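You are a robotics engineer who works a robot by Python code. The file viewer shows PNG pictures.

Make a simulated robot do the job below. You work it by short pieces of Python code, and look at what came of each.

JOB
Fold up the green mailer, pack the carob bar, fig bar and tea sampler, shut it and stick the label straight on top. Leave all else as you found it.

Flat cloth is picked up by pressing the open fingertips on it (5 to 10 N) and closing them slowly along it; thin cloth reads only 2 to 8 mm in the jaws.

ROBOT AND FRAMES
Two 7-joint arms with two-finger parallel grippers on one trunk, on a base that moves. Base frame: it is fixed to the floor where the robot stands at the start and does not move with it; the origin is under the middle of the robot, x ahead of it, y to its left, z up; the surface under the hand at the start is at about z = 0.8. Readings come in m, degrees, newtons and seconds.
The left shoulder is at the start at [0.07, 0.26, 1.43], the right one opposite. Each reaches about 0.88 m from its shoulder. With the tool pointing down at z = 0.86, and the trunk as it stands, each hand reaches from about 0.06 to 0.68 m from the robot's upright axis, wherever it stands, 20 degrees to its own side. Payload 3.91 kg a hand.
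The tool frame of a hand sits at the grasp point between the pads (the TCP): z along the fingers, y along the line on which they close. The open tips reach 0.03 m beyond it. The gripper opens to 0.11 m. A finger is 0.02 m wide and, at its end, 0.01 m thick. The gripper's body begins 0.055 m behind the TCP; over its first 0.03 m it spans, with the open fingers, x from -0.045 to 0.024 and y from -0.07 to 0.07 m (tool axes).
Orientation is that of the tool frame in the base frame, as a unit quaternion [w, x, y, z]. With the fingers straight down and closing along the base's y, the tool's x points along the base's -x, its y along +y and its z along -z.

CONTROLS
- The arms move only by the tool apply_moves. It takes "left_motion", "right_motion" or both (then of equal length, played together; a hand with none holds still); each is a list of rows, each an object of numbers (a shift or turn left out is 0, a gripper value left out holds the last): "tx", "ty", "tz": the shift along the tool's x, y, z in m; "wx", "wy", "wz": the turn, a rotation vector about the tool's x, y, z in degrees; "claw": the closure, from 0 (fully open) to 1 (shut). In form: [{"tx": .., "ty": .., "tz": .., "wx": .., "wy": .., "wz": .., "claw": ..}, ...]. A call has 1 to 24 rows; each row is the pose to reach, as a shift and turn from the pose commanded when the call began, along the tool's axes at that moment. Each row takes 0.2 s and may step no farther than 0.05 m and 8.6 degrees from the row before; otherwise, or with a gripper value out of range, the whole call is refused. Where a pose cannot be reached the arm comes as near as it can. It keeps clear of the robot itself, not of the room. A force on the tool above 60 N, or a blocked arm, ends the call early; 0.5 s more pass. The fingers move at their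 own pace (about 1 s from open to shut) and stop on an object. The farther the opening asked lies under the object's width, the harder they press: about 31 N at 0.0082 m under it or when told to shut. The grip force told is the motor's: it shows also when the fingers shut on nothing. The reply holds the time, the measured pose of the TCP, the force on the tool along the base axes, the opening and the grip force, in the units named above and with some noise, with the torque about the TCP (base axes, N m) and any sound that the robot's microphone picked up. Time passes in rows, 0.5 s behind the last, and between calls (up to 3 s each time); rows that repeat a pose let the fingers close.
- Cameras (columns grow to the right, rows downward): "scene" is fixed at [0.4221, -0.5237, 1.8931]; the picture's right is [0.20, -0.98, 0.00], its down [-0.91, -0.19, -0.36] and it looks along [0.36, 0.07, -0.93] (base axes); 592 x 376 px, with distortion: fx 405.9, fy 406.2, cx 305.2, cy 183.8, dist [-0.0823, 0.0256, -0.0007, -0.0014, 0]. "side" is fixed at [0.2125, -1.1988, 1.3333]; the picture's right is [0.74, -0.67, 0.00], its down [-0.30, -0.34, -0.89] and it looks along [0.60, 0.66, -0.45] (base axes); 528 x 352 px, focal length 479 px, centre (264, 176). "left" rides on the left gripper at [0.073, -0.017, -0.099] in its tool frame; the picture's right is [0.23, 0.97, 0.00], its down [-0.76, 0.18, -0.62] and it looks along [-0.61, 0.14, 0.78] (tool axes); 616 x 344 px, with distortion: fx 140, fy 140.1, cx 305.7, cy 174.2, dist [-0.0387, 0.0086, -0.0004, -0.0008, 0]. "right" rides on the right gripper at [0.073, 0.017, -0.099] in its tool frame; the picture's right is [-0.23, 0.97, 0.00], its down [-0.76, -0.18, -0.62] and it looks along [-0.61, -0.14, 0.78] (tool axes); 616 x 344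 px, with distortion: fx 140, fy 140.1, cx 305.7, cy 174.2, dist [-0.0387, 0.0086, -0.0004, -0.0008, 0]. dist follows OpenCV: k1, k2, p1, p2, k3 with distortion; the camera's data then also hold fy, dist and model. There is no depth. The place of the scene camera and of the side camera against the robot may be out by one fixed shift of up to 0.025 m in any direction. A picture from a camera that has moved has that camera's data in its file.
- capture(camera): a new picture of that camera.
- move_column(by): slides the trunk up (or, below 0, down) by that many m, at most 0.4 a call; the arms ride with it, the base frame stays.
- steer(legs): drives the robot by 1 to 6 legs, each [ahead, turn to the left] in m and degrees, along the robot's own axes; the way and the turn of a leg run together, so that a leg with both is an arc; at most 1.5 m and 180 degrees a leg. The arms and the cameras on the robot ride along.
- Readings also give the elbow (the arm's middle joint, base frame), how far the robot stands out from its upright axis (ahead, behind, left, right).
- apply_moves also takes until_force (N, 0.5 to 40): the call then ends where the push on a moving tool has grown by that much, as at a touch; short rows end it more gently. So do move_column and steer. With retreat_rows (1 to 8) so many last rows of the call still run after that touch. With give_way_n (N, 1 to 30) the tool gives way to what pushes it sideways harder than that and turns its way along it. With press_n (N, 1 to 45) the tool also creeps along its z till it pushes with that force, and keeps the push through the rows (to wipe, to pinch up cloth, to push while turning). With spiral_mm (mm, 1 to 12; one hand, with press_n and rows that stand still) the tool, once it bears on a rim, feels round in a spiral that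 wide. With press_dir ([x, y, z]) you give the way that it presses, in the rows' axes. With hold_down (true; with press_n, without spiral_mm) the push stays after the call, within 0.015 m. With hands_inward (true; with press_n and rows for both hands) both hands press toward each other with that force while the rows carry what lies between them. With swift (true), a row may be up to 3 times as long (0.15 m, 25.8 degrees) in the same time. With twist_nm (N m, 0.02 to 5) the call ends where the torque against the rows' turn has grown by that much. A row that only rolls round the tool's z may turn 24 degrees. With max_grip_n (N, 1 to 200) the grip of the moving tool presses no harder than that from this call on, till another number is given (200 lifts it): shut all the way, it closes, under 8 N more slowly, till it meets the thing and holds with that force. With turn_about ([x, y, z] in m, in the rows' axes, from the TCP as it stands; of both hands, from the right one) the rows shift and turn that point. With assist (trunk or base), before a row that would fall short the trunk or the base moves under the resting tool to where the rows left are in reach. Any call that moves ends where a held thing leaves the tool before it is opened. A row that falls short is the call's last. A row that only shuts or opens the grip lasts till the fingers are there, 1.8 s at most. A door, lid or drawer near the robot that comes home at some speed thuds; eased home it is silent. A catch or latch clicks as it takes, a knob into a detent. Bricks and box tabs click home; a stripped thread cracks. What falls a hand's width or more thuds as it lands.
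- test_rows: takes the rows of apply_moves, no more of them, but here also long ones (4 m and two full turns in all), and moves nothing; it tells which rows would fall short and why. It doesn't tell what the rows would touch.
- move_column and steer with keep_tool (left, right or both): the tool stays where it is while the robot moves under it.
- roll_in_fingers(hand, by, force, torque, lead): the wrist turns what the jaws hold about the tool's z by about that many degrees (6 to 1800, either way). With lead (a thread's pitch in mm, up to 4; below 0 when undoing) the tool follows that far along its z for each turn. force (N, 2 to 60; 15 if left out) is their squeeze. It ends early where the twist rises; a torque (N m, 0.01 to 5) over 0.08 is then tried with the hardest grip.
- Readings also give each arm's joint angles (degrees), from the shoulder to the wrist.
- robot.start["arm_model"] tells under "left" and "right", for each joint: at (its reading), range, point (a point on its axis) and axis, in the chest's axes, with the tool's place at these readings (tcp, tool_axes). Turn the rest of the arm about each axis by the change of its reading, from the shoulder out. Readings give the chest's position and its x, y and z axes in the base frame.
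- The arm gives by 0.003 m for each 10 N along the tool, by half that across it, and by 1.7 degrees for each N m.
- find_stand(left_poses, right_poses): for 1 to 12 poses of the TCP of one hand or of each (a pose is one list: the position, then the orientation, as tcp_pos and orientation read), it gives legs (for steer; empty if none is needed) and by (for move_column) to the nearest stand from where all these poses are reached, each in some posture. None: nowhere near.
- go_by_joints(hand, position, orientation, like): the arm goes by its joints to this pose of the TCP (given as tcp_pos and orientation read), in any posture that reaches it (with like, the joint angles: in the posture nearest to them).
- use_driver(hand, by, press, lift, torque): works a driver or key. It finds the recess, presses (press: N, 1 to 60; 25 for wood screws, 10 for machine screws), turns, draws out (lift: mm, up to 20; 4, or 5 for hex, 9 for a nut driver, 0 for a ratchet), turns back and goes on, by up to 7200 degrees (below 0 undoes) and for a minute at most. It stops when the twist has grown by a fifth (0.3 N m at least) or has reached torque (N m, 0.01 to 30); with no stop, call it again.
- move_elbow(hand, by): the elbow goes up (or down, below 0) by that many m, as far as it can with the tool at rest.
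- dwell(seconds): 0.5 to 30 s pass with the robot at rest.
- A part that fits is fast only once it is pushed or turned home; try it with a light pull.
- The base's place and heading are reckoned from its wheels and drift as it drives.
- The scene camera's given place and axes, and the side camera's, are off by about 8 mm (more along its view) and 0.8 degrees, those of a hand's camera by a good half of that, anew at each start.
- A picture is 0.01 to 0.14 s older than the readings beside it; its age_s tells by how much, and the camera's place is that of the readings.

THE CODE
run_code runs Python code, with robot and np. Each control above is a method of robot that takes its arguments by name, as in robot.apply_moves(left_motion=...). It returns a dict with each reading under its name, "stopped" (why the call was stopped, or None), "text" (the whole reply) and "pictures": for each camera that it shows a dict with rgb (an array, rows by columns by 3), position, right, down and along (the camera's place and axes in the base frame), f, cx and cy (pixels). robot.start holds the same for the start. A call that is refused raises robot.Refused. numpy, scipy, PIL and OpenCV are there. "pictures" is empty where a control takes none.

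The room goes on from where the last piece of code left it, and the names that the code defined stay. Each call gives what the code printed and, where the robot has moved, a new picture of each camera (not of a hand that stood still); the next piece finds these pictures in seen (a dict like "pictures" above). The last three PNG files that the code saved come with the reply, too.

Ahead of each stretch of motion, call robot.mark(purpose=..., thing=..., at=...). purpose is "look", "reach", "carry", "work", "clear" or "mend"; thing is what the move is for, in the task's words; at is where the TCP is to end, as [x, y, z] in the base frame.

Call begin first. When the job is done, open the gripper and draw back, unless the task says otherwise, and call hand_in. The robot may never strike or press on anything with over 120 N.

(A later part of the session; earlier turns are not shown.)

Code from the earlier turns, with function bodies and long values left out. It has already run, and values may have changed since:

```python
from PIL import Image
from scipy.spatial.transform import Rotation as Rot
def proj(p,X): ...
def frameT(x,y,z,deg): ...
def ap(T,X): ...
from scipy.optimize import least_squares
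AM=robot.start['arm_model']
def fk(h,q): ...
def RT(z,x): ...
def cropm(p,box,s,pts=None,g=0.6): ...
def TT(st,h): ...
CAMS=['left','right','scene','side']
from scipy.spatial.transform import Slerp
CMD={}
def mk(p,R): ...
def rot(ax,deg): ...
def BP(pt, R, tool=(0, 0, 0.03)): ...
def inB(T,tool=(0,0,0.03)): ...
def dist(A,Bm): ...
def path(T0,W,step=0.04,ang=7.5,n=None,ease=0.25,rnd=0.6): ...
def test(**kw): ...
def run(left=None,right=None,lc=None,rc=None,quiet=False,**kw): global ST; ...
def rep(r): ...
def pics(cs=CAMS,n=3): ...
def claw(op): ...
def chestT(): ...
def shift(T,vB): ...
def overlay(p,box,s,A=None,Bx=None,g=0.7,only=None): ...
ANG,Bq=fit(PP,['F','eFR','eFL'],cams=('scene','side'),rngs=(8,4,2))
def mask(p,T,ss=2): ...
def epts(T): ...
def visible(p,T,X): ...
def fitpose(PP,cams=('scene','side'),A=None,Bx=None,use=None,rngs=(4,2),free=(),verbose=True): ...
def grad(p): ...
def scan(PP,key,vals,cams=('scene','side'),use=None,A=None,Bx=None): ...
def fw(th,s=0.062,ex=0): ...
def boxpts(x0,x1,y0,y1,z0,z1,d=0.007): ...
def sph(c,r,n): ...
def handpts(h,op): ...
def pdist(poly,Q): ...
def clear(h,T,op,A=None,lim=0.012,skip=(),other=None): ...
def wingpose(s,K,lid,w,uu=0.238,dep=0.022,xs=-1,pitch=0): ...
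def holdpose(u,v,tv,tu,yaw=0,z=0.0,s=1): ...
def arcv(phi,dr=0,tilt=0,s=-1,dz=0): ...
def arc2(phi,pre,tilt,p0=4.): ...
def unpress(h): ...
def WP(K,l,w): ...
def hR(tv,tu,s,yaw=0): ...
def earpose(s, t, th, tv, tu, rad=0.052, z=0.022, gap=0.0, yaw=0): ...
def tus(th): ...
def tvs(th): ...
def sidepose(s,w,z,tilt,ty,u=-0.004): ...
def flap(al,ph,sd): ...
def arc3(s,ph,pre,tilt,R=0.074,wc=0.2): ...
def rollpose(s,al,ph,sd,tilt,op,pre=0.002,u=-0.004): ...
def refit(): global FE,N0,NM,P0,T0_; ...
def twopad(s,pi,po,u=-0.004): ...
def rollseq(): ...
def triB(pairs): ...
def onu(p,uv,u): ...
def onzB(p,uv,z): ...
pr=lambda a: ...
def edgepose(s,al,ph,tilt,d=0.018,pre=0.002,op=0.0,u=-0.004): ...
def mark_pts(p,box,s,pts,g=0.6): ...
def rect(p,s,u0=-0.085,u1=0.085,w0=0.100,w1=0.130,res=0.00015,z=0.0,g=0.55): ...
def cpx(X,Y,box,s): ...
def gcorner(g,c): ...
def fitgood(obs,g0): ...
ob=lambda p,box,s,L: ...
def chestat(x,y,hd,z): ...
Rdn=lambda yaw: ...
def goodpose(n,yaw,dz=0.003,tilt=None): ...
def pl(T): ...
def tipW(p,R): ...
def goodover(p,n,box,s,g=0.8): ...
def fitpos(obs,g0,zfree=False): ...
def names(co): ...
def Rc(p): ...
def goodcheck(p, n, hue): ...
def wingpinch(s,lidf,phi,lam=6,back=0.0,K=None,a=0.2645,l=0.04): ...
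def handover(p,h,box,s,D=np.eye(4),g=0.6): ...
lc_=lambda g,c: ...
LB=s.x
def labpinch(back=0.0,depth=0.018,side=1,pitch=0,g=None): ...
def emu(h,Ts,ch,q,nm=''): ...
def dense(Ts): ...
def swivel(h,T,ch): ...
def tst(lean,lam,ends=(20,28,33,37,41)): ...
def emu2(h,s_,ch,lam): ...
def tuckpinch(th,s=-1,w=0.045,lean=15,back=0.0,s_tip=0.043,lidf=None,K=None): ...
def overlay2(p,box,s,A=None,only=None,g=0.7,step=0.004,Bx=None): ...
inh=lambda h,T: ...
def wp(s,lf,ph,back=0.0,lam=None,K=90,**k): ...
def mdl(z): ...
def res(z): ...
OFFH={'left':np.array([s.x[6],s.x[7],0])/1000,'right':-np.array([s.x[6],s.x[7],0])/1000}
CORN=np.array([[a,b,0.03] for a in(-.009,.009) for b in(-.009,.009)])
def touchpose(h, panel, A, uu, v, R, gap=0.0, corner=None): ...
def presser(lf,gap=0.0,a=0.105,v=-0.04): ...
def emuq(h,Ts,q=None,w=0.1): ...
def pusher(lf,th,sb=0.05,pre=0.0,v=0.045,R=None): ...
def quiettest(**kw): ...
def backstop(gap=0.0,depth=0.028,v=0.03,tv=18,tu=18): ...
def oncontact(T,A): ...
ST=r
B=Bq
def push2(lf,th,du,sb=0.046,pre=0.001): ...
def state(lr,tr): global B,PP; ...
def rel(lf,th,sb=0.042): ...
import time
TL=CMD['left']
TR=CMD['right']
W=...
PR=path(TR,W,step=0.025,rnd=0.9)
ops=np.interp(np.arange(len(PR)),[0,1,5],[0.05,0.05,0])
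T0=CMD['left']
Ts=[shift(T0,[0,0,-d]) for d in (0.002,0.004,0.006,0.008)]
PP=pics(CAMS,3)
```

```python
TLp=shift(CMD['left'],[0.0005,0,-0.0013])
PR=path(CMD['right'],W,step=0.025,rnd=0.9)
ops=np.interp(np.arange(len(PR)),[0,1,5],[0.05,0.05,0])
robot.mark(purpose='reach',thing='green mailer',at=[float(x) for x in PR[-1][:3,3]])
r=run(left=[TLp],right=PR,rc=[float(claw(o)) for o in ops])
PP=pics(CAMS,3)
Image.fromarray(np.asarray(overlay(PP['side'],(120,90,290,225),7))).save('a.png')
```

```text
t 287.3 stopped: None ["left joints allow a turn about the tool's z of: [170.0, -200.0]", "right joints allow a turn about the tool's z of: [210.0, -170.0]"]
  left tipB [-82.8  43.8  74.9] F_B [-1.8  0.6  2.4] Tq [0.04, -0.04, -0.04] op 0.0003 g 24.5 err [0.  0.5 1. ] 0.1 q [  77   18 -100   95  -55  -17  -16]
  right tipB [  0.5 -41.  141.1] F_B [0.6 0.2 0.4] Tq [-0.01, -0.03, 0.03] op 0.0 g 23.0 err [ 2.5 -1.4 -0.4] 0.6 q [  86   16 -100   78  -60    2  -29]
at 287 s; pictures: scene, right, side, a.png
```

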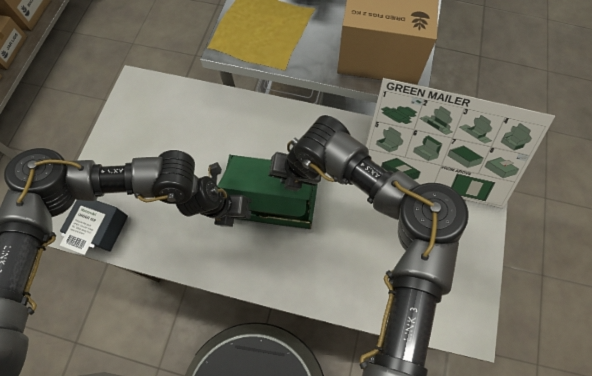

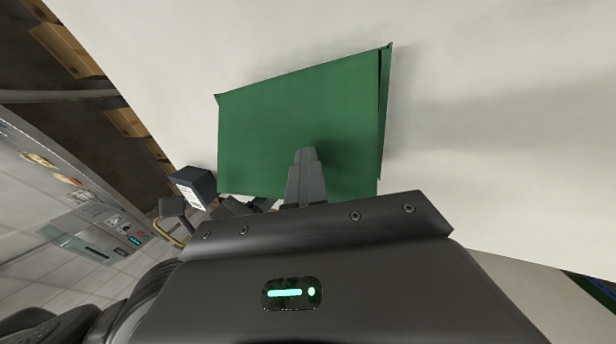

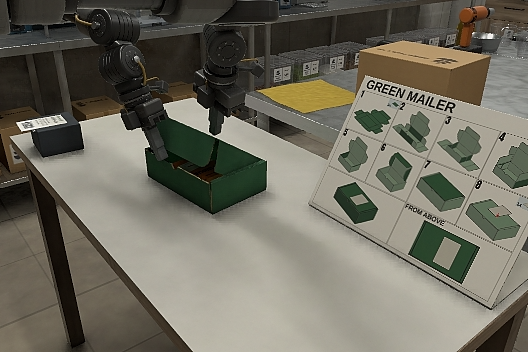

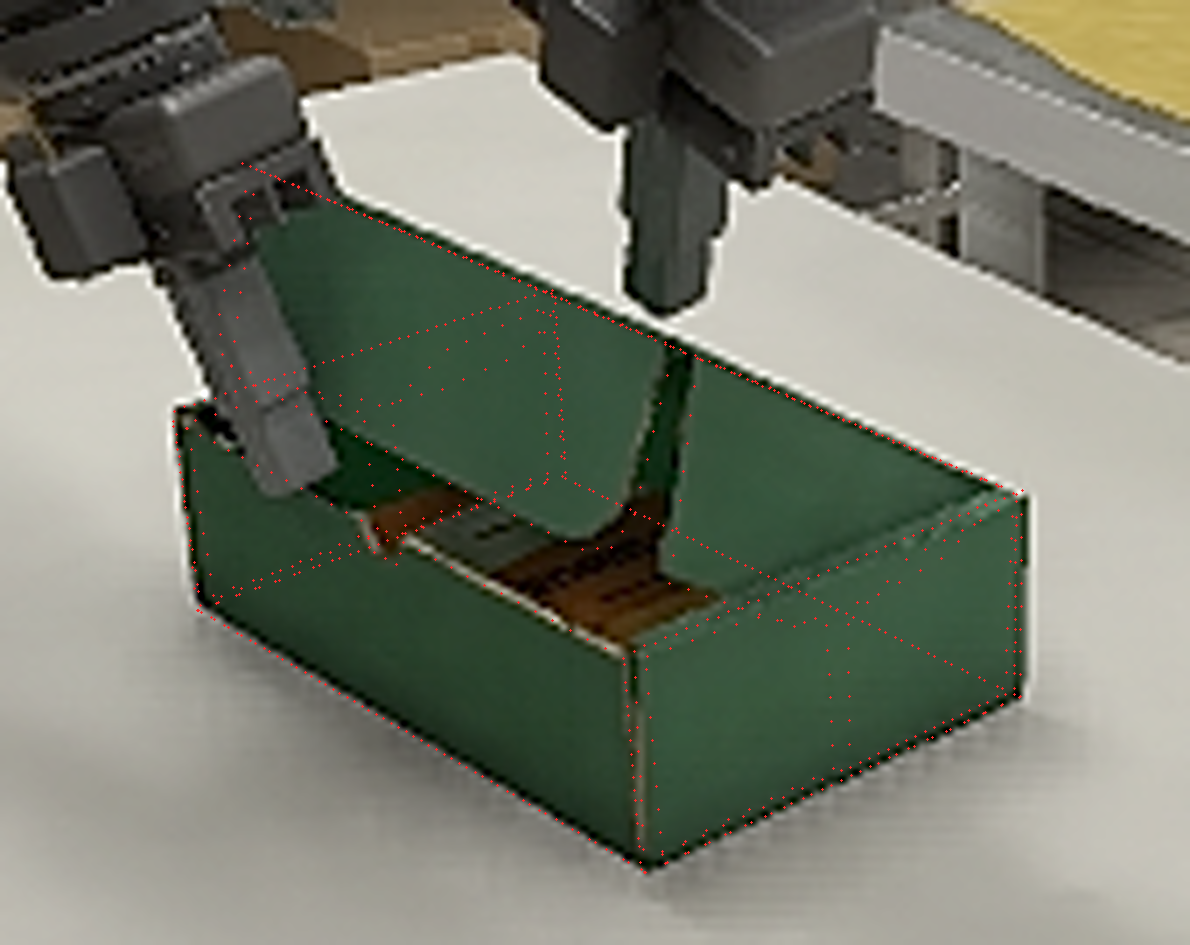

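```python
Ts=[presser(l,0,0.11,-0.04) for l in np.arange(57.5,73.1,2.2)]
robot.mark(purpose='work',thing='green mailer',at=[float(x) for x in Ts[-1][:3,3]])
r=run(right=Ts,until_force=20.0)
state((60,80),(92,116))
Image.fromarray(np.asarray(overlay(PP['right'],(190,20,430,230),4))).save('b.png')
```

```text
t 289.4 stopped: None ["right joints allow a turn about the tool's z of: [210.0, -160.0]"]
  left tipB [-83.   43.2  74.9] F_B [-1.5  0.4  1.1] Tq [0.01, 0.04, 0.03] op 0.0003 g 24.2 err [-0.1 -0.1  1. ] 0.0 q [  77   18 -100   95  -55  -17  -16]
  right tipB [-14.5 -41.2 111.8] F_B [ 0.3 -0.4  2.1] Tq [0.01, -0.02, 0.0] op 0.0 g 22.6 err [ 2.6 -1.6  0.2] 0.6 q [  83   17 -100   80  -58   -1  -29]
('scene', 'side') shift [ 2.28 -0.82 -1.01] {} med 0.58 mean -0.27 [21, 49]
lid {'side': (72.0, 43.6)} all 72.0
tuck {'side': (115.5, 9.3)} all 115.5
lid {'side': (72.0, 43.6)} all 72.0
tuck {'side': (115.5, 9.3)} all 115.5
[[46.4 50.9 33.4]
 [40.5 33.9 32.2]
 [46.3 52.2 15.5]
 [40.4 35.2 14.3]]
at 289 s; pictures: scene, right, side, a.png, b.png
```

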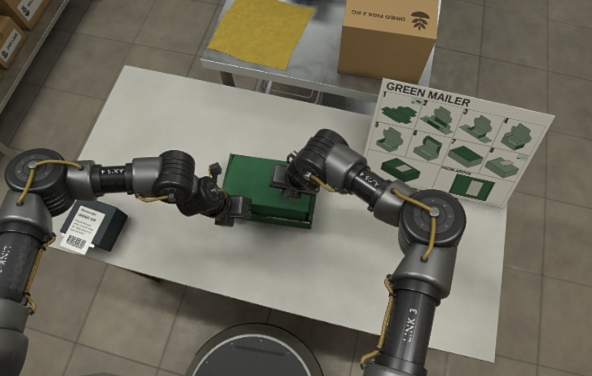

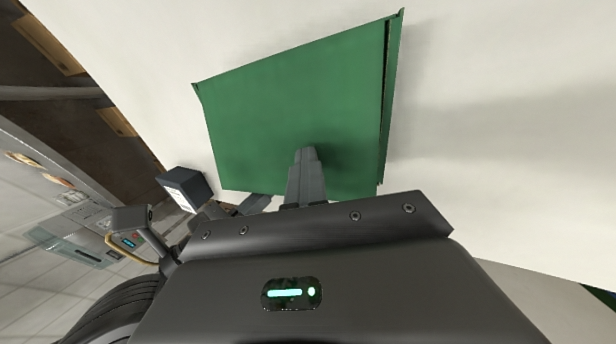

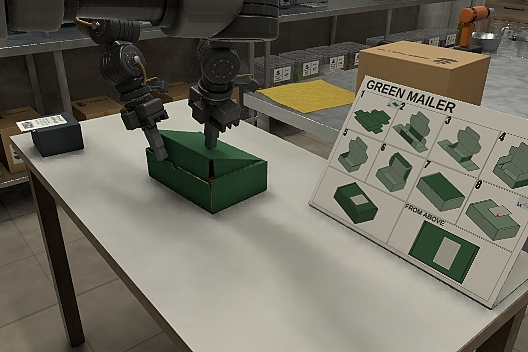

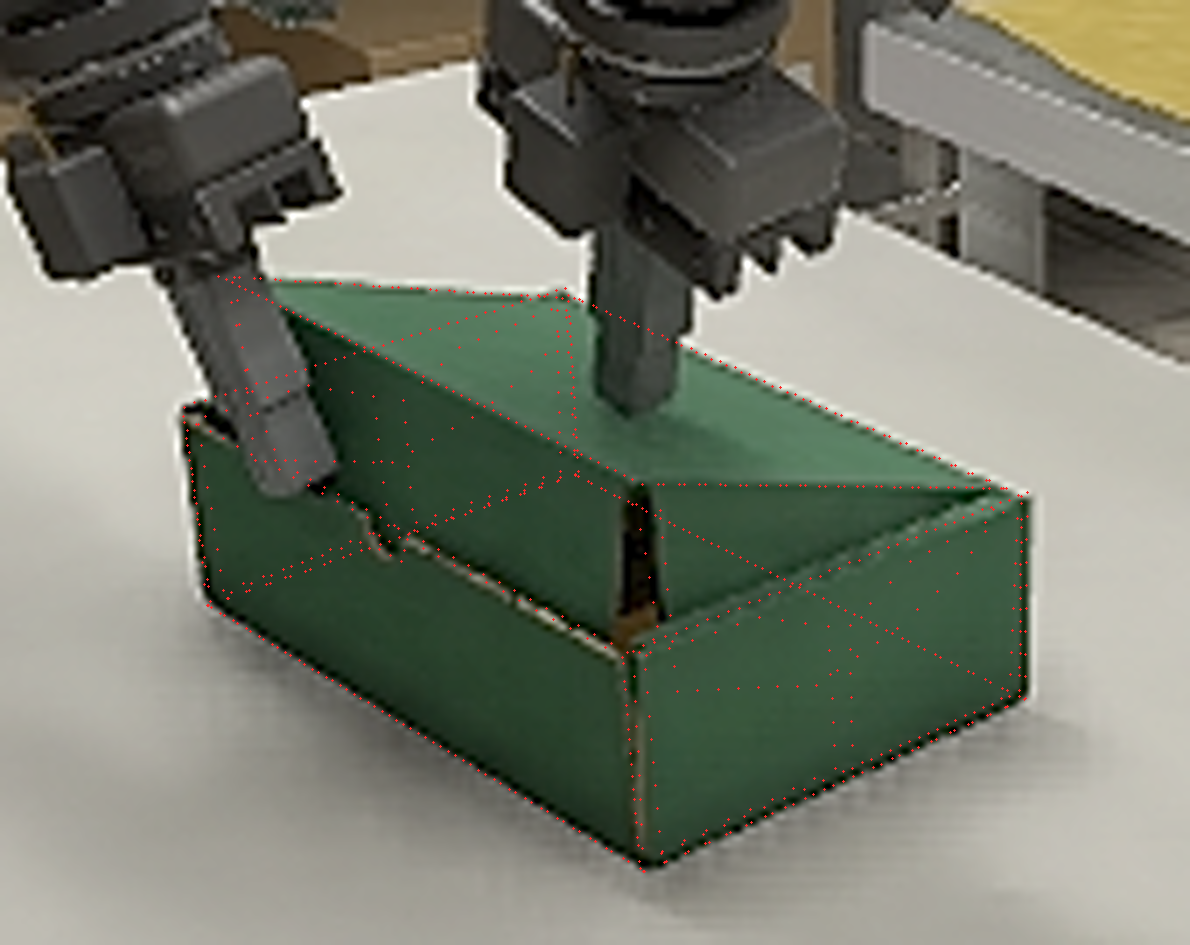

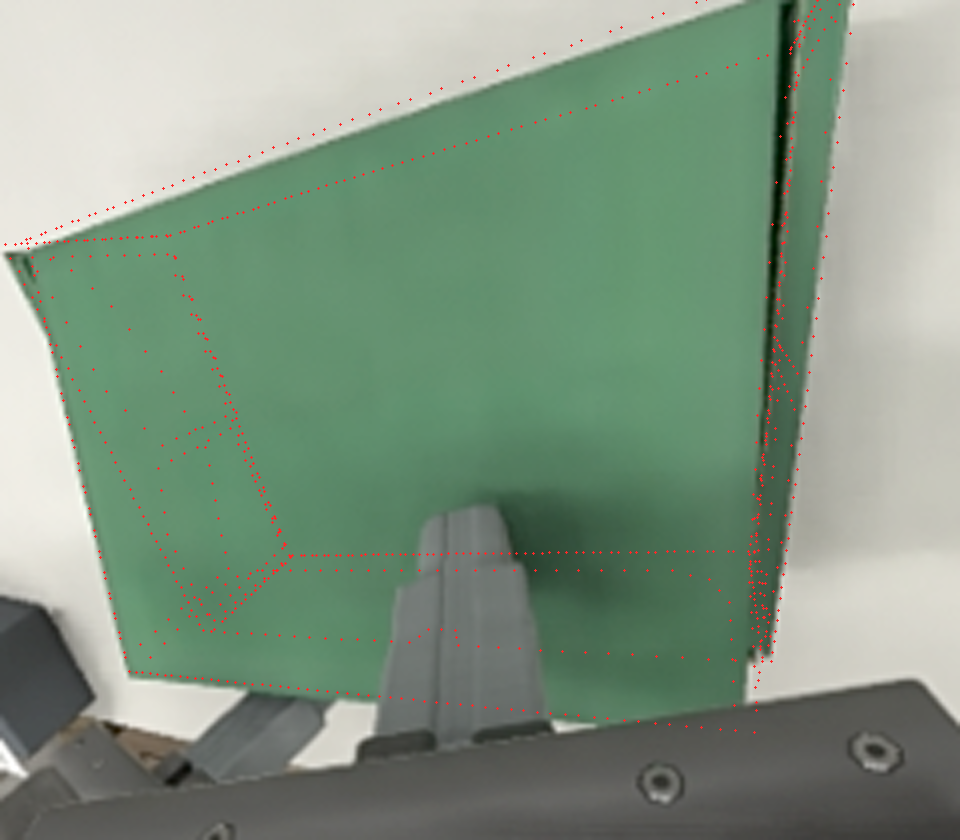

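```python
ANG['tuck']=101
PP=pics(CAMS,6)
cropm(PP['scene'],(45,185,140,265),11).save('a.png') if hasattr(cropm(PP['scene'],(45,185,140,265),11),'save') else Image.fromarray(np.asarray(cropm(PP['scene'],(45,185,140,265),11))).save('a.png')
Image.fromarray(np.asarray(cropm(PP['side'],(5,100,100,170),11))).save('b.png')
Image.fromarray(np.asarray(cropm(PP['scene'],(355,70,560,215),6))).save('c.png')
print(robot.start['arm_model']['left'])
print(ST['text'])
```

```text
{'at': [23.77, -7.03, -12.21, 84.56, -4.21, -109.29, 17.98], 'range': [[-66.0, 170.0], [-23.0, 147.0], [-147.0, 147.0], [2.0, 144.0], [-84.0, 84.0], [-115.0, 115.0], [-172.0, 172.0]], 'point': [[0.0697, 0.188, 0.0001], [0.0697, 0.2604, 0.0], [0.1152, 0.2465, -0.1031], [0.2486, 0.2075, -0.3307], [0.4714, 0.1531, -0.2834], [0.541, 0.1305, -0.2578], [0.541, 0.1305, -0.3128]], 'axis': [[0.0, -1.0, 0.0002], [0.9151, 0.0001, 0.4032], [-0.4001, 0.1226, 0.9082], [-0.2418, -0.97, 0.0244], [-0.3144, 0.1021, 0.9438], [-0.3086, -0.9512, 0.0001], [-0.0003, 0.0002, 1.0]], 'slides': [False, False, False, False, False, False, False], 'tcp': [0.541, 0.1305, -0.4478], 'tool_axes': [[-1.0, 0.0, -0.0003], [0.0, 1.0, -0.0002], [0.0003, -0.0002, -1.0]]}
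clock: 289.4
left_tcp_pos: [0.6853, -0.3142, 0.9044]
left_orientation: [0.167, 0.982, 0.048, 0.078]
left_contact_force: [-1.5, 0.3, 1.1]
left_torque: [0.01, 0.04, 0.03]
left_opening: 0.0003
left_finger_force: 24.2
left_joint angles: [76.8, 17.8, -99.9, 95.0, -55.3, -17.1, -16.4]
left_elbow: [0.5784, -0.0072, 1.2091]
right_tcp_pos: [0.7615, -0.413, 0.9417]
right_orientation: [-0.156, 0.986, 0.036, 0.05]
right_contact_force: [0.3, -0.4, 2.1]
right_torque: [0.01, -0.02, 0.0]
right_opening: 0.0
right_finger_force: 22.6
right_joint angles: [83.3, 16.7, -100.4, 80.1, -58.1, -1.3, -28.9]
right_elbow: [0.6268, -0.6921, 1.2481]
right joints allow a turn about the tool's z of: [210.0, -160.0]
trunk travel left (down, up): [-0.809, 0.131]
robot x, y, heading: [0.1699, -0.375, 3.0]
stands out: [0.677, 0.284, 0.413, 0.413]
chest position: [0.1714, -0.376, 1.2996]
chest axes: [[0.9988, 0.049, 0.0005], [-0.049, 0.9988, -0.0001], [-0.0005, 0.0001, 1.0]]
at 289 s; pictures: a.png, b.png, c.png
```

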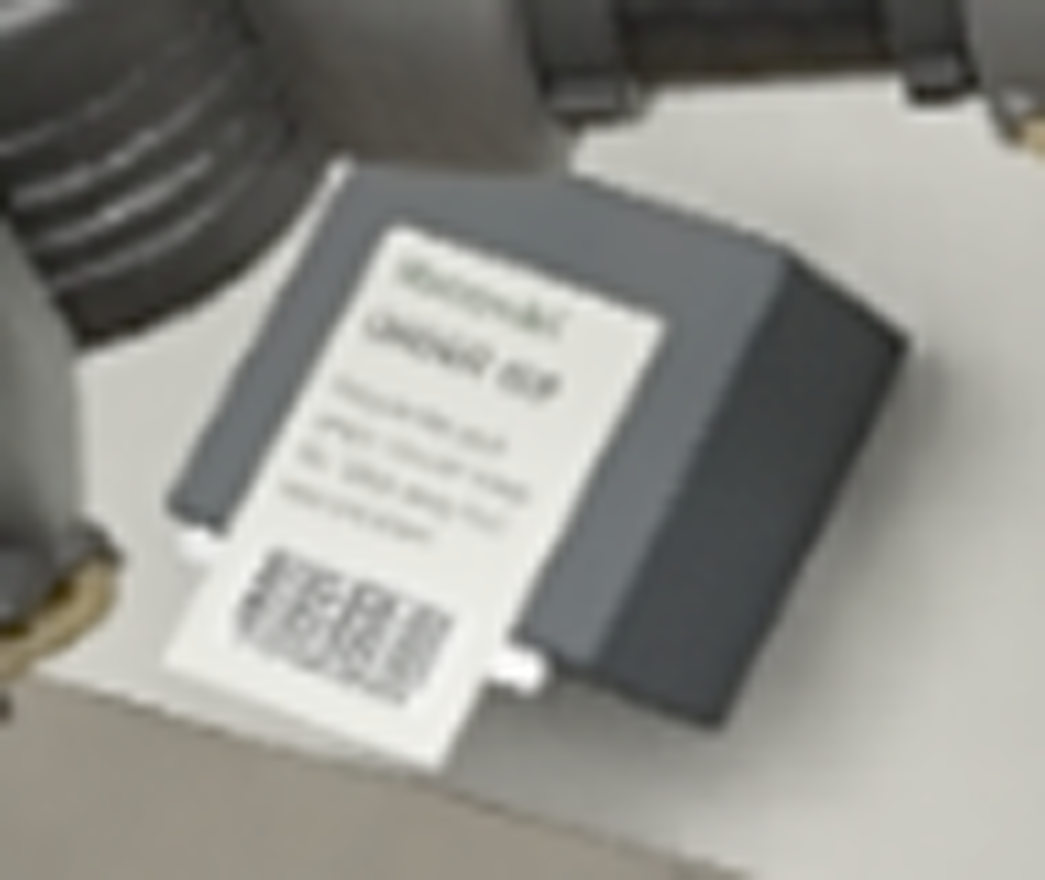

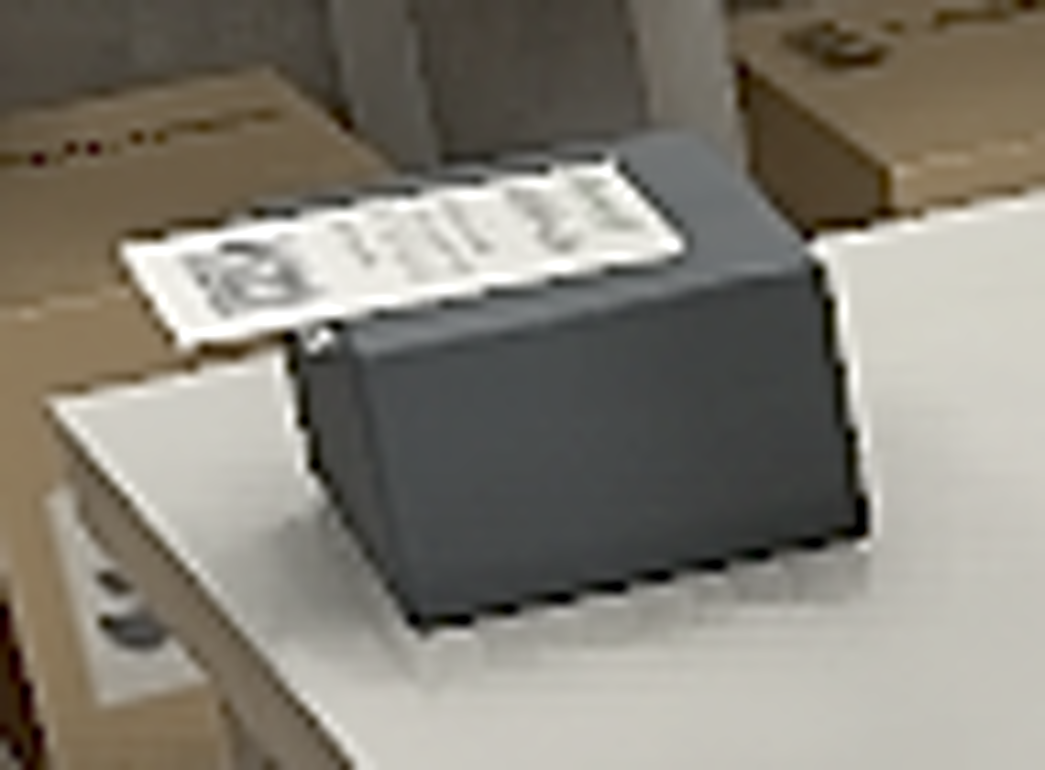

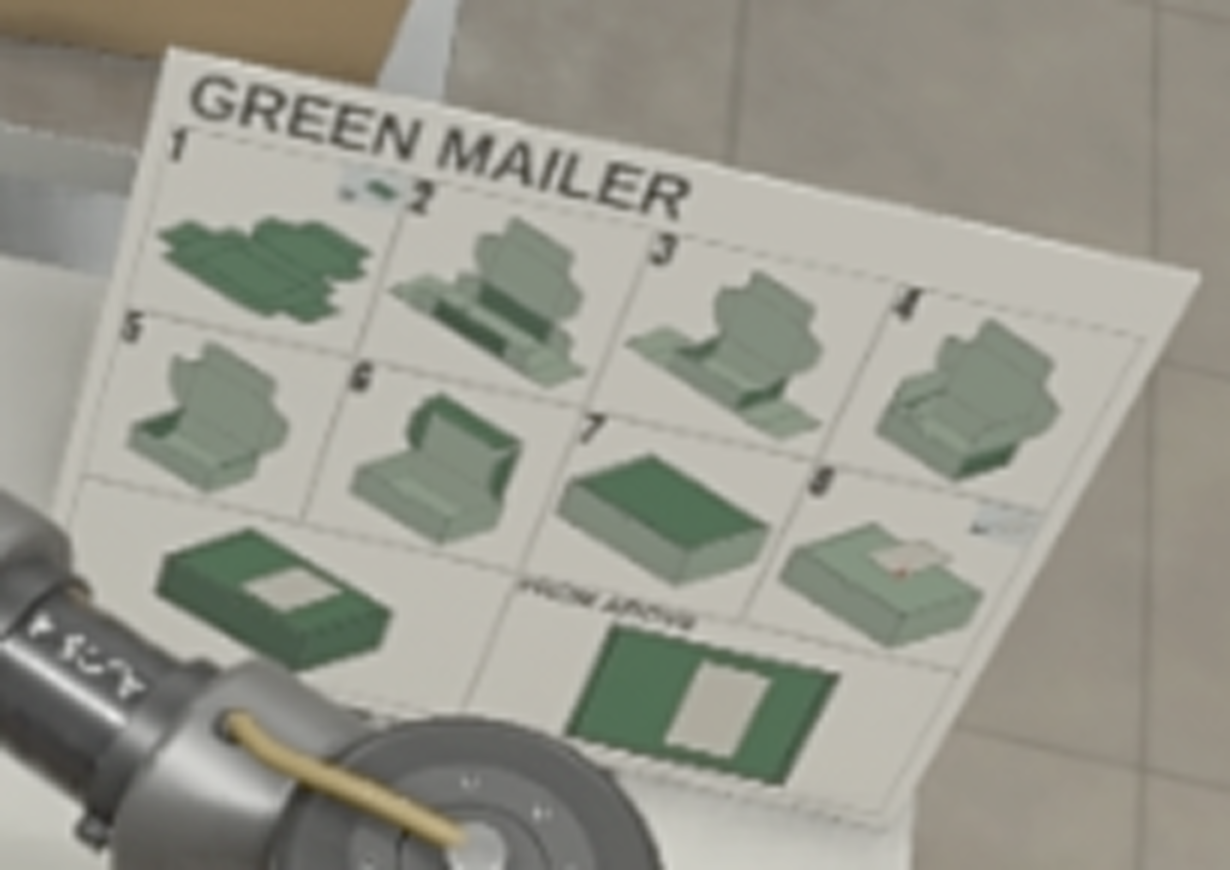

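```python
def labT(g=None):
    g=LB if g is None else g; return frameT(g[0],g[1],g[2],g[3])
def grasp_in_label(side,psi,depth=0.018,dv=0.0,back=0.0):
    R=rot([0,0,1],psi)@RT([1,0,0],[0,side,0])
    return mk(np.array([-LB[4]/2+depth,dv,0])-R@[0,0,.03+back],R)
def placeT(tilt=7,lift=0.0,v=-0.01,u=0.0):
    # label frame with its far edge on the lid
    R=rot([0,1,0],tilt); far=np.array([u+LB[4]/2,v,0.0762+lift])
    return B@mk(far-R@[LB[4]/2,0,0],R)
bx,by,bh=ST['robot x, y, heading']
print('j3:      ',' '.join('%4d'%j for j in range(-140,41,20)))
t0=time.time()
for side in (1,-1):
  for psi in (0,-25):
    for z in (1.30,1.15):
        ch=chestat(bx,by,bh,z); G=grasp_in_label(side,psi)
        print(side,psi,z,'pick ',swivel('left',labT()@G,ch))
        print(side,psi,z,'place',swivel('left',placeT()@G,ch))
print(time.time()-t0)
```

```text
j3:       -140 -120 -100  -80  -60  -40  -20    0   20   40
1 0 1.3 pick  -245 -135  -45   55  155  285  301  271  301  332
1 0 1.3 place   73  106  -15  105  142   62  -42 -172 -272 -342
1 0 1.15 pick   -75  -25   15   45   85  135  131   71  121  184
1 0 1.15 place   56   66   36  -36  102  -12 -192 -382 -492 -552
1 -25 1.3 pick  -185  -85   15  125  245  395  361  331  371   95
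1 -25 1.3 place   45  155  265  372  322  242  122  -12 -132 -222
1 -25 1.15 pick    52  155  165  175  175  185  101 -271   61  271
1 -25 1.15 place   73   25  175  314  304  222   52 -132 -282 -382
-1 0 1.3 pick  -245 -135  -45   55  155  285  301  271  301  332
-1 0 1.3 place   73  106 -285 -385 -506   62  -42 -172 -272 -342
-1 0 1.15 pick  -122  -25   15   45   85  135  131   71  121  184
-1 0 1.15 place   56   66   36  -36 -235 -445 -192 -382 -492 -552
-1 -25 1.3 pick  -185  -85   07   57  117  197  307  331  371   95
-1 -25 1.3 place -415 -465 -535  372  322  242  122  -12 -132 -222
-1 -25 1.15 pick    52  -82  137  137  137  137  101  -21   61  271
-1 -25 1.15 place   73 -125 -365 -525  304  222   52 -132 -282 -382
2.660797595977783
at 289 s; pictures: none, as the robot has not moved
```

```python
def ikj3(h,T,j3,ch=None,x0=None):
    ch=chestT() if ch is None else ch
    lo,hi=np.array(AM[h]['range']).T; pc=(T[:3,3]-ch[:3,3])@ch[:3,:3]; Rl=ch[:3,:3].T@T[:3,:3]; best=None
    def f(x):
        a,b,_=fk(h,np.r_[x[:2],j3,x[2:]]); return np.r_[(a-pc)*1000,np.degrees(Rot.from_matrix(b.T@Rl).as_rotvec())*3]
    for x0_ in ([70,20,90,-40,-40,0],[30,10,90,0,0,-90],[0,40,80,30,30,-45],[0,40,80,30,30,90]):
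        s=least_squares(f,x0_,max_nfev=60); qq=np.r_[s.x[:2],j3,s.x[2:]]; qq=(qq+180)%360-180; m=np.min(np.minimum(qq-lo,hi-qq))
        if np.linalg.norm(s.fun)<1 and (best is None or m>best[0]): best=(m,qq)
    return best
for psi in (-20,-30):
  G=grasp_in_label(1,psi)
  for j3 in (-80,-60,-45,-30):
    for nm,T in (('pre',labT()@grasp_in_label(1,psi,back=0.06)),('pick',labT()@G),('place',placeT()@G)):
        m,q=ikj3('left',T,j3); print(psi,j3,nm,round(m),q.round(0),'elbow',ap(chestT(),fk('left',q)[2][3]).round(2))
```

```text
-20 -80 pre 1 [ -7.  65. -80.  74.  83.  33. -10.] elbow [0.19 0.22 1.12]
-20 -80 pick 12 [ -0.  66. -80.  80.  72.  30. -17.] elbow [0.22 0.22 1.12]
-20 -80 place 33 [ 24.  11. -80.  87.  51. -22. -65.] elbow [ 0.38 -0.06  0.96]
-20 -60 pre 12 [-19.  65. -60.  77.  72.  39. -15.] elbow [0.17 0.21 1.12]
-20 -60 pick 23 [-12.  64. -60.  83.  61.  35. -22.] elbow [0.19 0.22 1.11]
-20 -60 place 29 [ 13.   6. -60.  89.  37. -15. -76.] elbow [ 0.33 -0.09  0.93]
-20 -45 pre 22 [-27.  63. -45.  80.  62.  44. -20.] elbow [0.14 0.21 1.12]
-20 -45 pick 33 [-20.  62. -45.  85.  51.  39. -27.] elbow [0.16 0.21 1.11]
-20 -45 place 23 [  5.   0. -45.  90.  24. -11. -86.] elbow [ 0.28 -0.13  0.92]
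-20 -30 pre 32 [-34.  60. -30.  82.  49.  48. -26.] elbow [0.12 0.2  1.12]
-20 -30 pick 38 [-28.  59. -30.  86.  39.  42. -33.] elbow [0.14 0.2  1.1 ]
-20 -30 place 15 [ -1.  -8. -30.  91.  11.  -9. -96.] elbow [ 0.25 -0.18  0.93]
-30 -80 pre -3 [ -3.  63. -80.  59.  87.  44.   5.] elbow [0.21 0.21 1.1 ]
-30 -80 pick 13 [  3.  65. -80.  72.  71.  42. -10.] elbow [0.23 0.22 1.11]
-30 -80 place 40 [ 26.  17. -80.  89.  39. -18. -57.] elbow [ 0.39 -0.02  0.97]
-30 -60 pre 11 [-13.  63. -60.  65.  73.  52.  -4.] elbow [0.18 0.21 1.11]
-30 -60 pick 26 [ -8.  65. -60.  76.  58.  47. -17.] elbow [0.2  0.22 1.11]
-30 -60 place 36 [ 15.  13. -60.  91.  25. -13. -68.] elbow [ 0.34 -0.05  0.94]
-30 -45 pre 24 [-21.  62. -45.  70.  60.  57. -13.] elbow [0.16 0.21 1.11]
-30 -45 pick 38 [-16.  63. -45.  78.  46.  51. -24.] elbow [0.18 0.21 1.11]
-30 -45 place 30 [  8.   7. -45.  92.  13. -11. -76.] elbow [ 0.3  -0.08  0.93]
-30 -30 pre 37 [-29.  61. -30.  74.  44.  60. -23.] elbow [0.14 0.21 1.11]
-30 -30 pick 43 [-23.  60. -30.  80.  31.  53. -33.] elbow [0.16 0.21 1.1 ]
-30 -30 place 22 [  2.  -1. -30.  92.  -0. -10. -86.] elbow [ 0.27 -0.13  0.92]
at 289 s; pictures: none, as the robot has not moved
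```

```python
lfs=np.r_[74,76,78,80,82,84,86,87.5,89,90.2,91.4,92.6,93.8]
TsR=[presser(l,0,0.11,-0.04) for l in lfs]
T0=CMD['left']; n=len(lfs)
TsL=[shift(T0,[-0.0033*(k+1),0.0002*(k+1)**2,0.0025*(k+1)]) for k in range(n)]
robot.mark(purpose='work',thing='green mailer',at=[float(x) for x in TsR[-4][:3,3]])
r=run(left=TsL,right=TsR,until_force=14.0)
print(r['text'])
PP=pics(CAMS,4)
Image.fromarray(np.asarray(cropm(PP['side'],(120,90,290,225),7))).save('a.png')
Image.fromarray(np.asarray(cropm(PP['left'],(190,0,450,200),4))).save('b.png')
```

```text
t 292.7 stopped: None ["left joints allow a turn about the tool's z of: [170.0, -180.0]", "right joints allow a turn about the tool's z of: [220.0, -160.0]"]
  left tipB [-127.1   77.9  107.7] F_B [-0.4 -0.7  0.2] Tq [0.02, 0.04, 0.01] op 0.0003 g 23.8 err [1.7 1.4 1.3] 0.2 q [ 79  25 -99 110 -60 -20  -8]
  right tipB [-20.3 -41.   73.5] F_B [-1.9  0.6  5.5] Tq [0.0, 0.11, 0.01] op 0.0 g 23.1 err [ 2.1 -1.6  1.3] 0.7 q [  79   16 -102   78  -55   -4  -30]
clock: 292.7
left_tcp_pos: [0.6426, -0.2808, 0.9372]
left_orientation: [0.167, 0.982, 0.049, 0.079]
left_contact_force: [-0.4, -0.7, 0.2]
left_torque: [0.02, 0.04, 0.01]
left_opening: 0.0003
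left_finger_force: 23.8
left_joint angles: [79.0, 24.6, -98.7, 110.0, -59.6, -20.3, -8.5]
left_elbow: [0.5701, 0.0344, 1.2266]
right_tcp_pos: [0.7571, -0.4136, 0.9033]
right_orientation: [-0.158, 0.986, 0.027, 0.052]
right_contact_force: [-1.9, 0.5, 5.5]
right_torque: [0.0, 0.11, 0.01]
right_opening: 0.0
right_finger_force: 23.1
right_joint angles: [79.4, 16.2, -101.5, 77.9, -54.9, -3.7, -30.3]
right_elbow: [0.624, -0.6928, 1.2237]
left joints allow a turn about the tool's z of: [170.0, -180.0]
right joints allow a turn about the tool's z of: [220.0, -160.0]
trunk travel left (down, up): [-0.809, 0.131]
robot x, y, heading: [0.1699, -0.375, 3.0]
stands out: [0.672, 0.284, 0.454, 0.412]
chest position: [0.1715, -0.376, 1.2997]
chest axes: [[0.9988, 0.049, 0.0004], [-0.049, 0.9988, -0.0001], [-0.0004, 0.0, 1.0]]
at 293 s; pictures: scene, right, left, side, a.png, b.png
```

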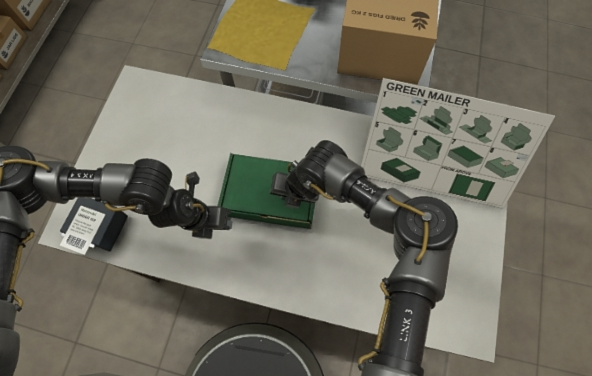

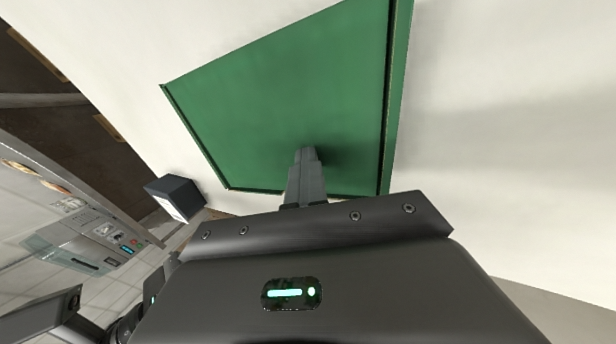

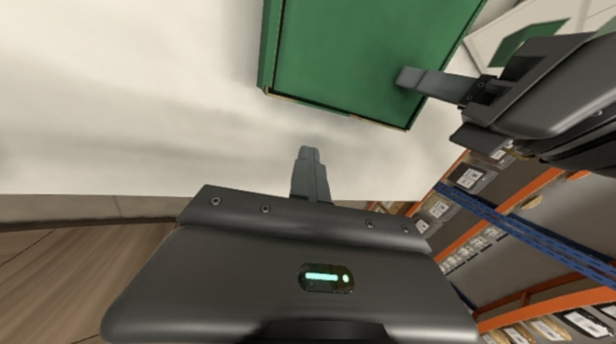

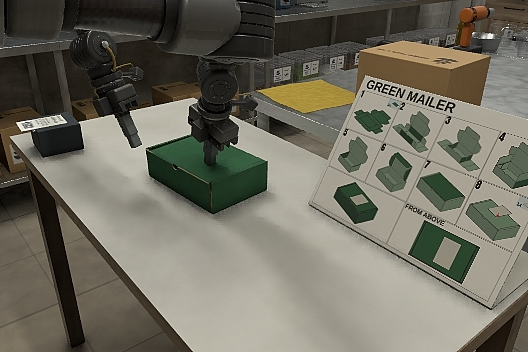

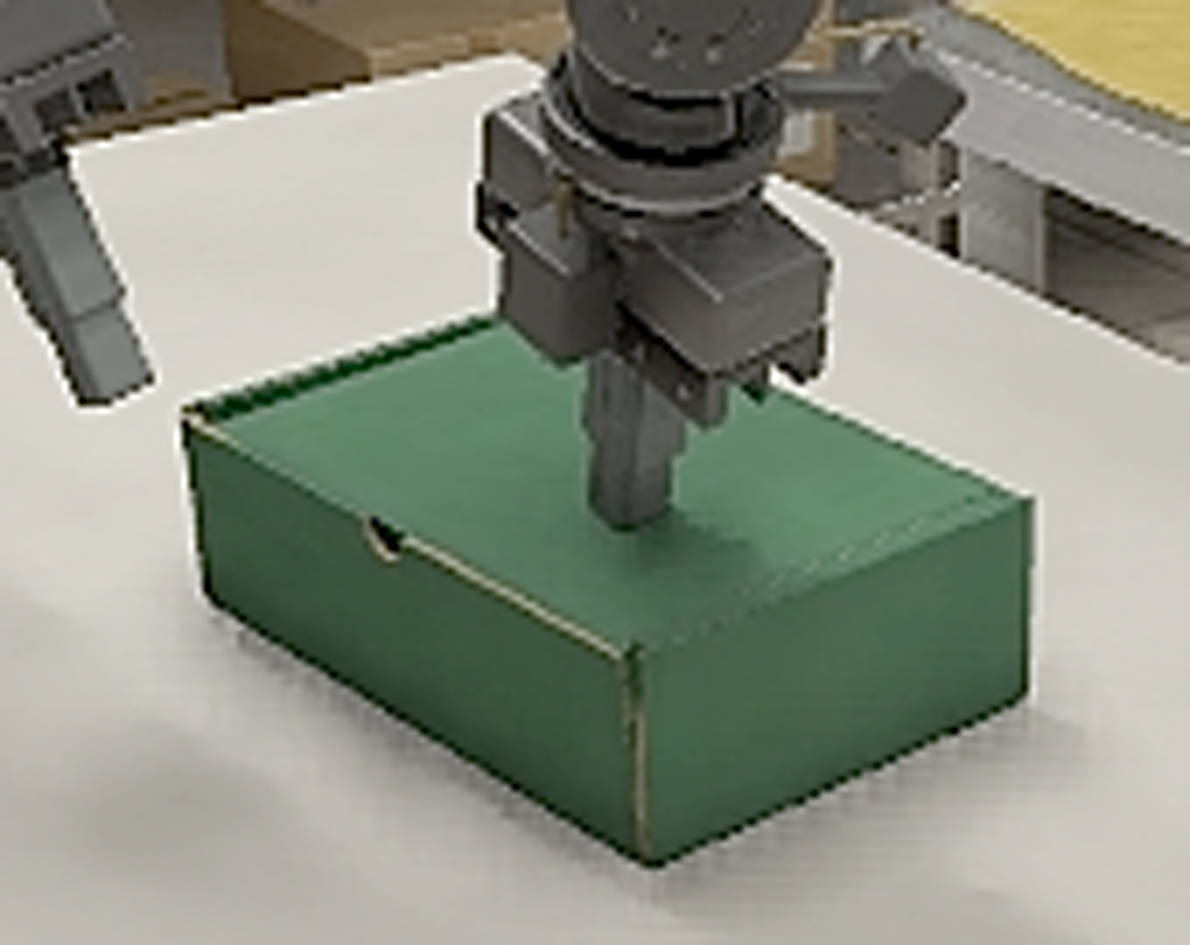

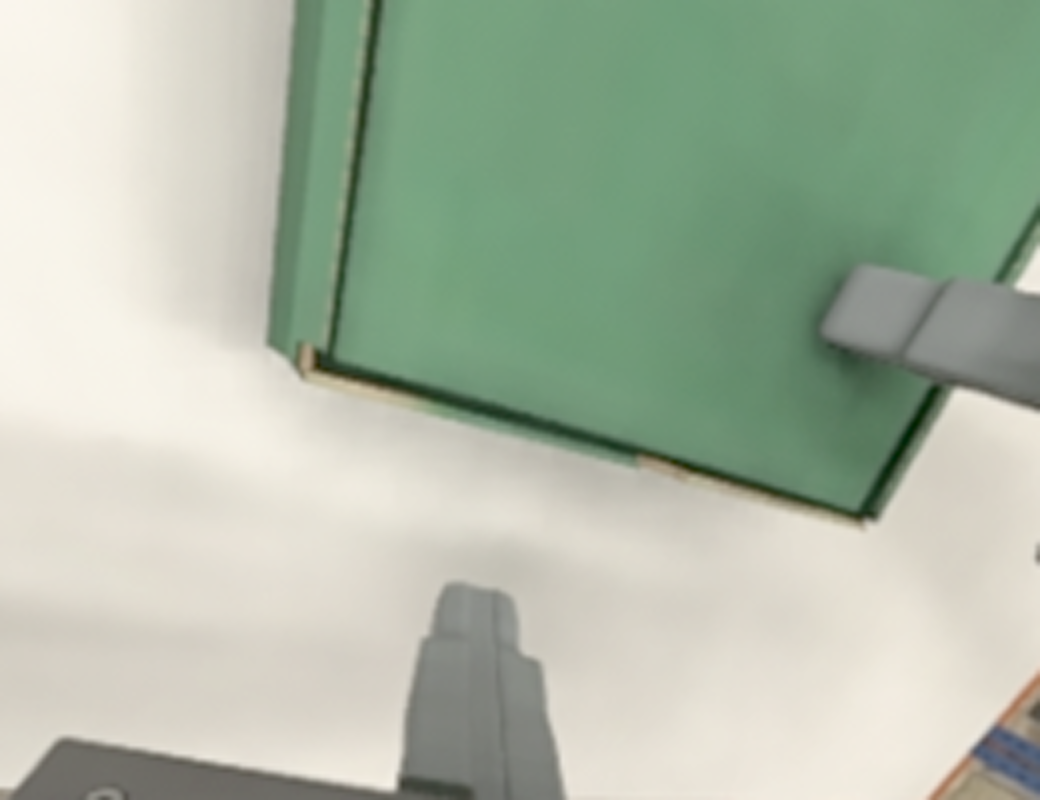

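```python
ANG.update(lid=92,tuck=88)
PSI=-27
Tpre=labT()@grasp_in_label(1,PSI,back=0.055)
m,q1=ikj3('left',Tpre,-45); q0=np.array(ST['left_joint angles']); ch=chestT()
print(q0,q1.round(0))
for s in np.linspace(0,1,11):
    a,b,pts=fk('left',q0+(q1-q0)*s); T=ch@mk(a,b)
    print(round(s,1),'tip',ap(T,[0,0,.03]).round(3),'z',T[:3,2].round(2),'x',T[:3,0].round(2),'el',ap(ch,pts[3]).round(2))
print(dist(CMD['left'],Tpre))
Tmid=mk([0.53,-0.05,0.985],Slerp([0,1],Rot.from_matrix([CMD['left'][:3,:3],Tpre[:3,:3]]))(0.55).as_matrix())
Tmid2=mk(Tpre[:3,3]+[-0.008,-0.015,0.045],Slerp([0,1],Rot.from_matrix([CMD['left'][:3,:3],Tpre[:3,:3]]))(0.92).as_matrix())
PLh=path(CMD['left'],[Tmid,Tmid2,Tpre],step=0.04,ang=7.5,rnd=1.5)
print(len(PLh))
for T,e in zip(PLh,emuq('left',PLh)): print(ap(T,[0,0,.03]).round(3),e)
test(left=PLh)
```

```text
[ 79.   24.6 -98.7 110.  -59.6 -20.3  -8.5] [-23.  63. -45.  74.  59.  52. -16.]
0.0 tip [ 0.647 -0.291  0.909] z [ 0.17 -0.32 -0.93] x [0.98 0.12 0.14] el [0.57 0.03 1.23]
0.1 tip [ 0.627 -0.331  0.89 ] z [ 0.07 -0.55 -0.83] x [ 0.96  0.26 -0.1 ] el [0.54 0.06 1.17]
0.2 tip [ 0.627 -0.35   0.882] z [ 0.07 -0.74 -0.67] x [ 0.88  0.36 -0.31] el [0.51 0.08 1.13]
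0.3 tip [ 0.642 -0.342  0.876] z [ 0.17 -0.86 -0.49] x [ 0.79  0.41 -0.46] el [0.46 0.1  1.09]
0.4 tip [ 0.66  -0.304  0.865] z [ 0.32 -0.89 -0.34] x [ 0.69  0.46 -0.55] el [0.41 0.12 1.06]
0.5 tip [ 0.67  -0.241  0.85 ] z [ 0.49 -0.84 -0.22] x [ 0.62  0.51 -0.59] el [0.36 0.13 1.04]
0.6 tip [ 0.663 -0.16   0.834] z [ 0.64 -0.75 -0.13] x [ 0.57  0.59 -0.57] el [0.31 0.15 1.04]
0.7 tip [ 0.636 -0.073  0.826] z [ 0.76 -0.65 -0.07] x [ 0.54  0.68 -0.5 ] el [0.26 0.17 1.05]
0.8 tip [0.594 0.009 0.83 ] z [ 0.82 -0.57 -0.03] x [ 0.52  0.77 -0.38] el [0.22 0.18 1.06]
0.9 tip [0.54  0.078 0.847] z [ 0.84 -0.54 -0.  ] x [ 0.52  0.83 -0.21] el [0.19 0.2  1.08]
1.0 tip [0.483 0.13  0.874] z [ 0.83 -0.55  0.  ] x [ 0.55  0.83 -0.  ] el [0.16 0.21 1.11]
(np.float64(0.47020479362109985), np.float64(81.39941034493266))
15
[ 0.642 -0.283  0.91 ] ([78, 27, -98, 113, -58, -22, -9], np.float64(0.0))
[ 0.63  -0.256  0.917] ([76, 35, -97, 119, -53, -25, -11], np.float64(0.1))
[ 0.615 -0.223  0.926] ([72, 45, -96, 125, -46, -28, -16], np.float64(0.1))
[ 0.6   -0.19   0.936] ([67, 56, -94, 130, -36, -28, -25], np.float64(0.1))
[ 0.586 -0.156  0.945] ([61, 66, -93, 132, -24, -24, -34], np.float64(0.2))
[ 0.571 -0.123  0.955] ([56, 75, -94, 133, -12, -18, -42], np.float64(0.2))
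[ 0.556 -0.089  0.96 ] ([51, 82, -97, 132, 0, -9, -48], np.float64(0.1))
[ 0.542 -0.055  0.96 ] ([46, 86, -100, 129, 11, 1, -51], np.float64(0.1))
[ 0.528 -0.021  0.955] ([41, 88, -104, 124, 22, 11, -51], np.float64(0.1))
[0.514 0.014 0.945] ([37, 88, -108, 117, 35, 20, -48], np.float64(0.1))
[0.5   0.048 0.935] ([31, 86, -111, 108, 49, 28, -41], np.float64(0.2))
[0.489 0.08  0.922] ([24, 81, -111, 98, 65, 32, -30], np.float64(0.2))
[0.481 0.109 0.905] ([15, 75, -107, 83, 81, 34, -16], np.float64(0.3))
[0.481 0.126 0.884] ([0, 68, -87, 71, 83, 38, -5], np.float64(0.5))
[0.483 0.13  0.874] ([-4, 64, -80, 66, 83, 41, -2], np.float64(0.2))
every row is in reach
at 293 s; pictures: scene, side
```

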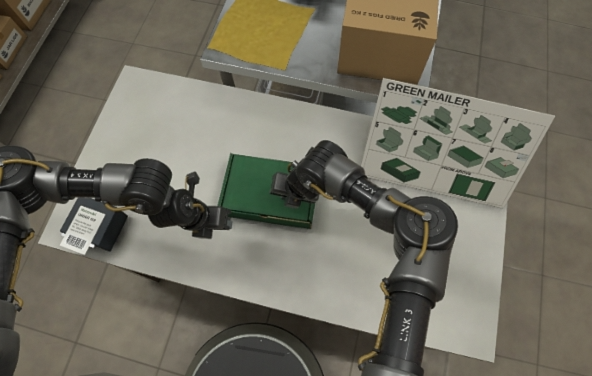

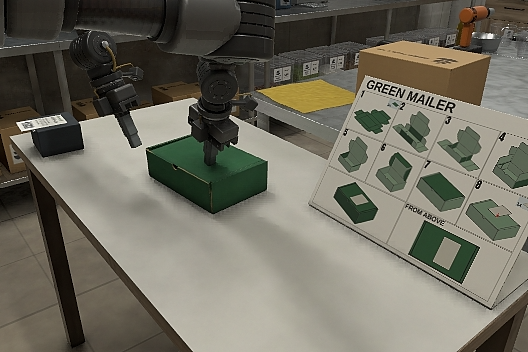

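```python
def boxd(X,lo,hi):
    d=np.maximum(np.maximum(np.array(lo)-X,X-np.array(hi)),0); return np.linalg.norm(d,axis=1)
def dclear(T,op,h='left'):
    out={}; Li=np.linalg.inv(labT())
    for g,P in handpts(h,op).items():
        Xw=ap(T,P); X=ap(Li,Xw)
        out[g]=(round(boxd(X,[-0.031,-0.062,-0.075],[0.08,0.062,0.0]).min()*1000),round(boxd(X,[-LB[4]/2,-LB[5]/2,-0.001],[LB[4]/2,LB[5]/2,0]).min()*1000),round(boxd(Xw,[0.485,-1.2,0.75],[1.1,0.25,0.80]).min()*1000))
    return out
for T in PLh[4:]: print(ap(T,[0,0,.03]).round(3),dclear(T,0.035))
print('grasp',dclear(labT()@grasp_in_label(1,PSI,0.016),0.035))
PP=pics(CAMS,6)
def labov(p,box,s,g=None,T=None):
    from PIL import ImageDraw
    T=labT(g) if T is None else T; l,w=LB[4]/2,LB[5]/2
    c=np.array([[-l,-w,0],[l,-w,0],[l,w,0],[-l,w,0],[-l,-w,0]]); X=np.vstack([np.linspace(a,b,14) for a,b in zip(c[:-1],c[1:])])
    im=Image.fromarray(p['rgb']).crop(box).resize(((box[2]-box[0])*s,(box[3]-box[1])*s),Image.LANCZOS); d=ImageDraw.Draw(im)
    for x,y in (proj(p,ap(T,X))+0.5-box[:2])*s: d.ellipse([x-1.2,y-1.2,x+1.2,y+1.2],fill=(255,0,0))
    return im
labov(PP['scene'],(45,185,140,265),11).save('a.png'); labov(PP['side'],(5,100,100,170),11).save('b.png'); labov(PP['right'],(130,160,230,240),10).save('c.png')
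```

```text
[ 0.586 -0.156  0.945] {'f+': (205, 224, 155), 'f-': (157, 176, 124), 'body': (127, 145, 157), 'wrist': (176, 182, 236), 'cam': (163, 172, 228)}
[ 0.571 -0.123  0.955] {'f+': (182, 200, 166), 'f-': (134, 152, 132), 'body': (108, 122, 156), 'wrist': (167, 166, 231), 'cam': (152, 156, 225)}
[ 0.556 -0.089  0.96 ] {'f+': (160, 176, 172), 'f-': (112, 128, 135), 'body': (91, 100, 151), 'wrist': (164, 155, 222), 'cam': (144, 144, 218)}
[ 0.542 -0.055  0.96 ] {'f+': (137, 152, 173), 'f-': (89, 104, 134), 'body': (82, 79, 144), 'wrist': (164, 150, 211), 'cam': (131, 130, 204)}
[ 0.528 -0.021  0.955] {'f+': (114, 127, 169), 'f-': (68, 78, 129), 'body': (81, 67, 134), 'wrist': (164, 147, 198), 'cam': (120, 113, 186)}
[0.514 0.014 0.945] {'f+': (92, 100, 160), 'f-': (49, 53, 118), 'body': (84, 63, 119), 'wrist': (166, 146, 184), 'cam': (110, 101, 163)}
[0.5   0.048 0.935] {'f+': (82, 80, 151), 'f-': (46, 36, 108), 'body': (96, 71, 105), 'wrist': (173, 152, 174), 'cam': (113, 104, 143)}
[0.489 0.08  0.922] {'f+': (76, 67, 139), 'f-': (48, 27, 94), 'body': (109, 83, 92), 'wrist': (183, 163, 165), 'cam': (126, 118, 122)}
[0.481 0.109 0.905] {'f+': (71, 55, 123), 'f-': (53, 27, 78), 'body': (120, 99, 79), 'wrist': (194, 175, 156), 'cam': (144, 138, 102)}
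[0.481 0.126 0.884] {'f+': (61, 39, 102), 'f-': (54, 29, 56), 'body': (125, 106, 66), 'wrist': (198, 180, 143), 'cam': (155, 149, 83)}
[0.483 0.13  0.874] {'f+': (56, 32, 92), 'f-': (53, 31, 45), 'body': (124, 107, 61), 'wrist': (198, 180, 137), 'cam': (156, 152, 75)}
grasp {'f+': (18, 17, 92), 'f-': (6, 16, 42), 'body': (75, 53, 20), 'wrist': (147, 127, 97), 'cam': (103, 103, 42)}
at 293 s; pictures: a.png, b.png, c.png
```

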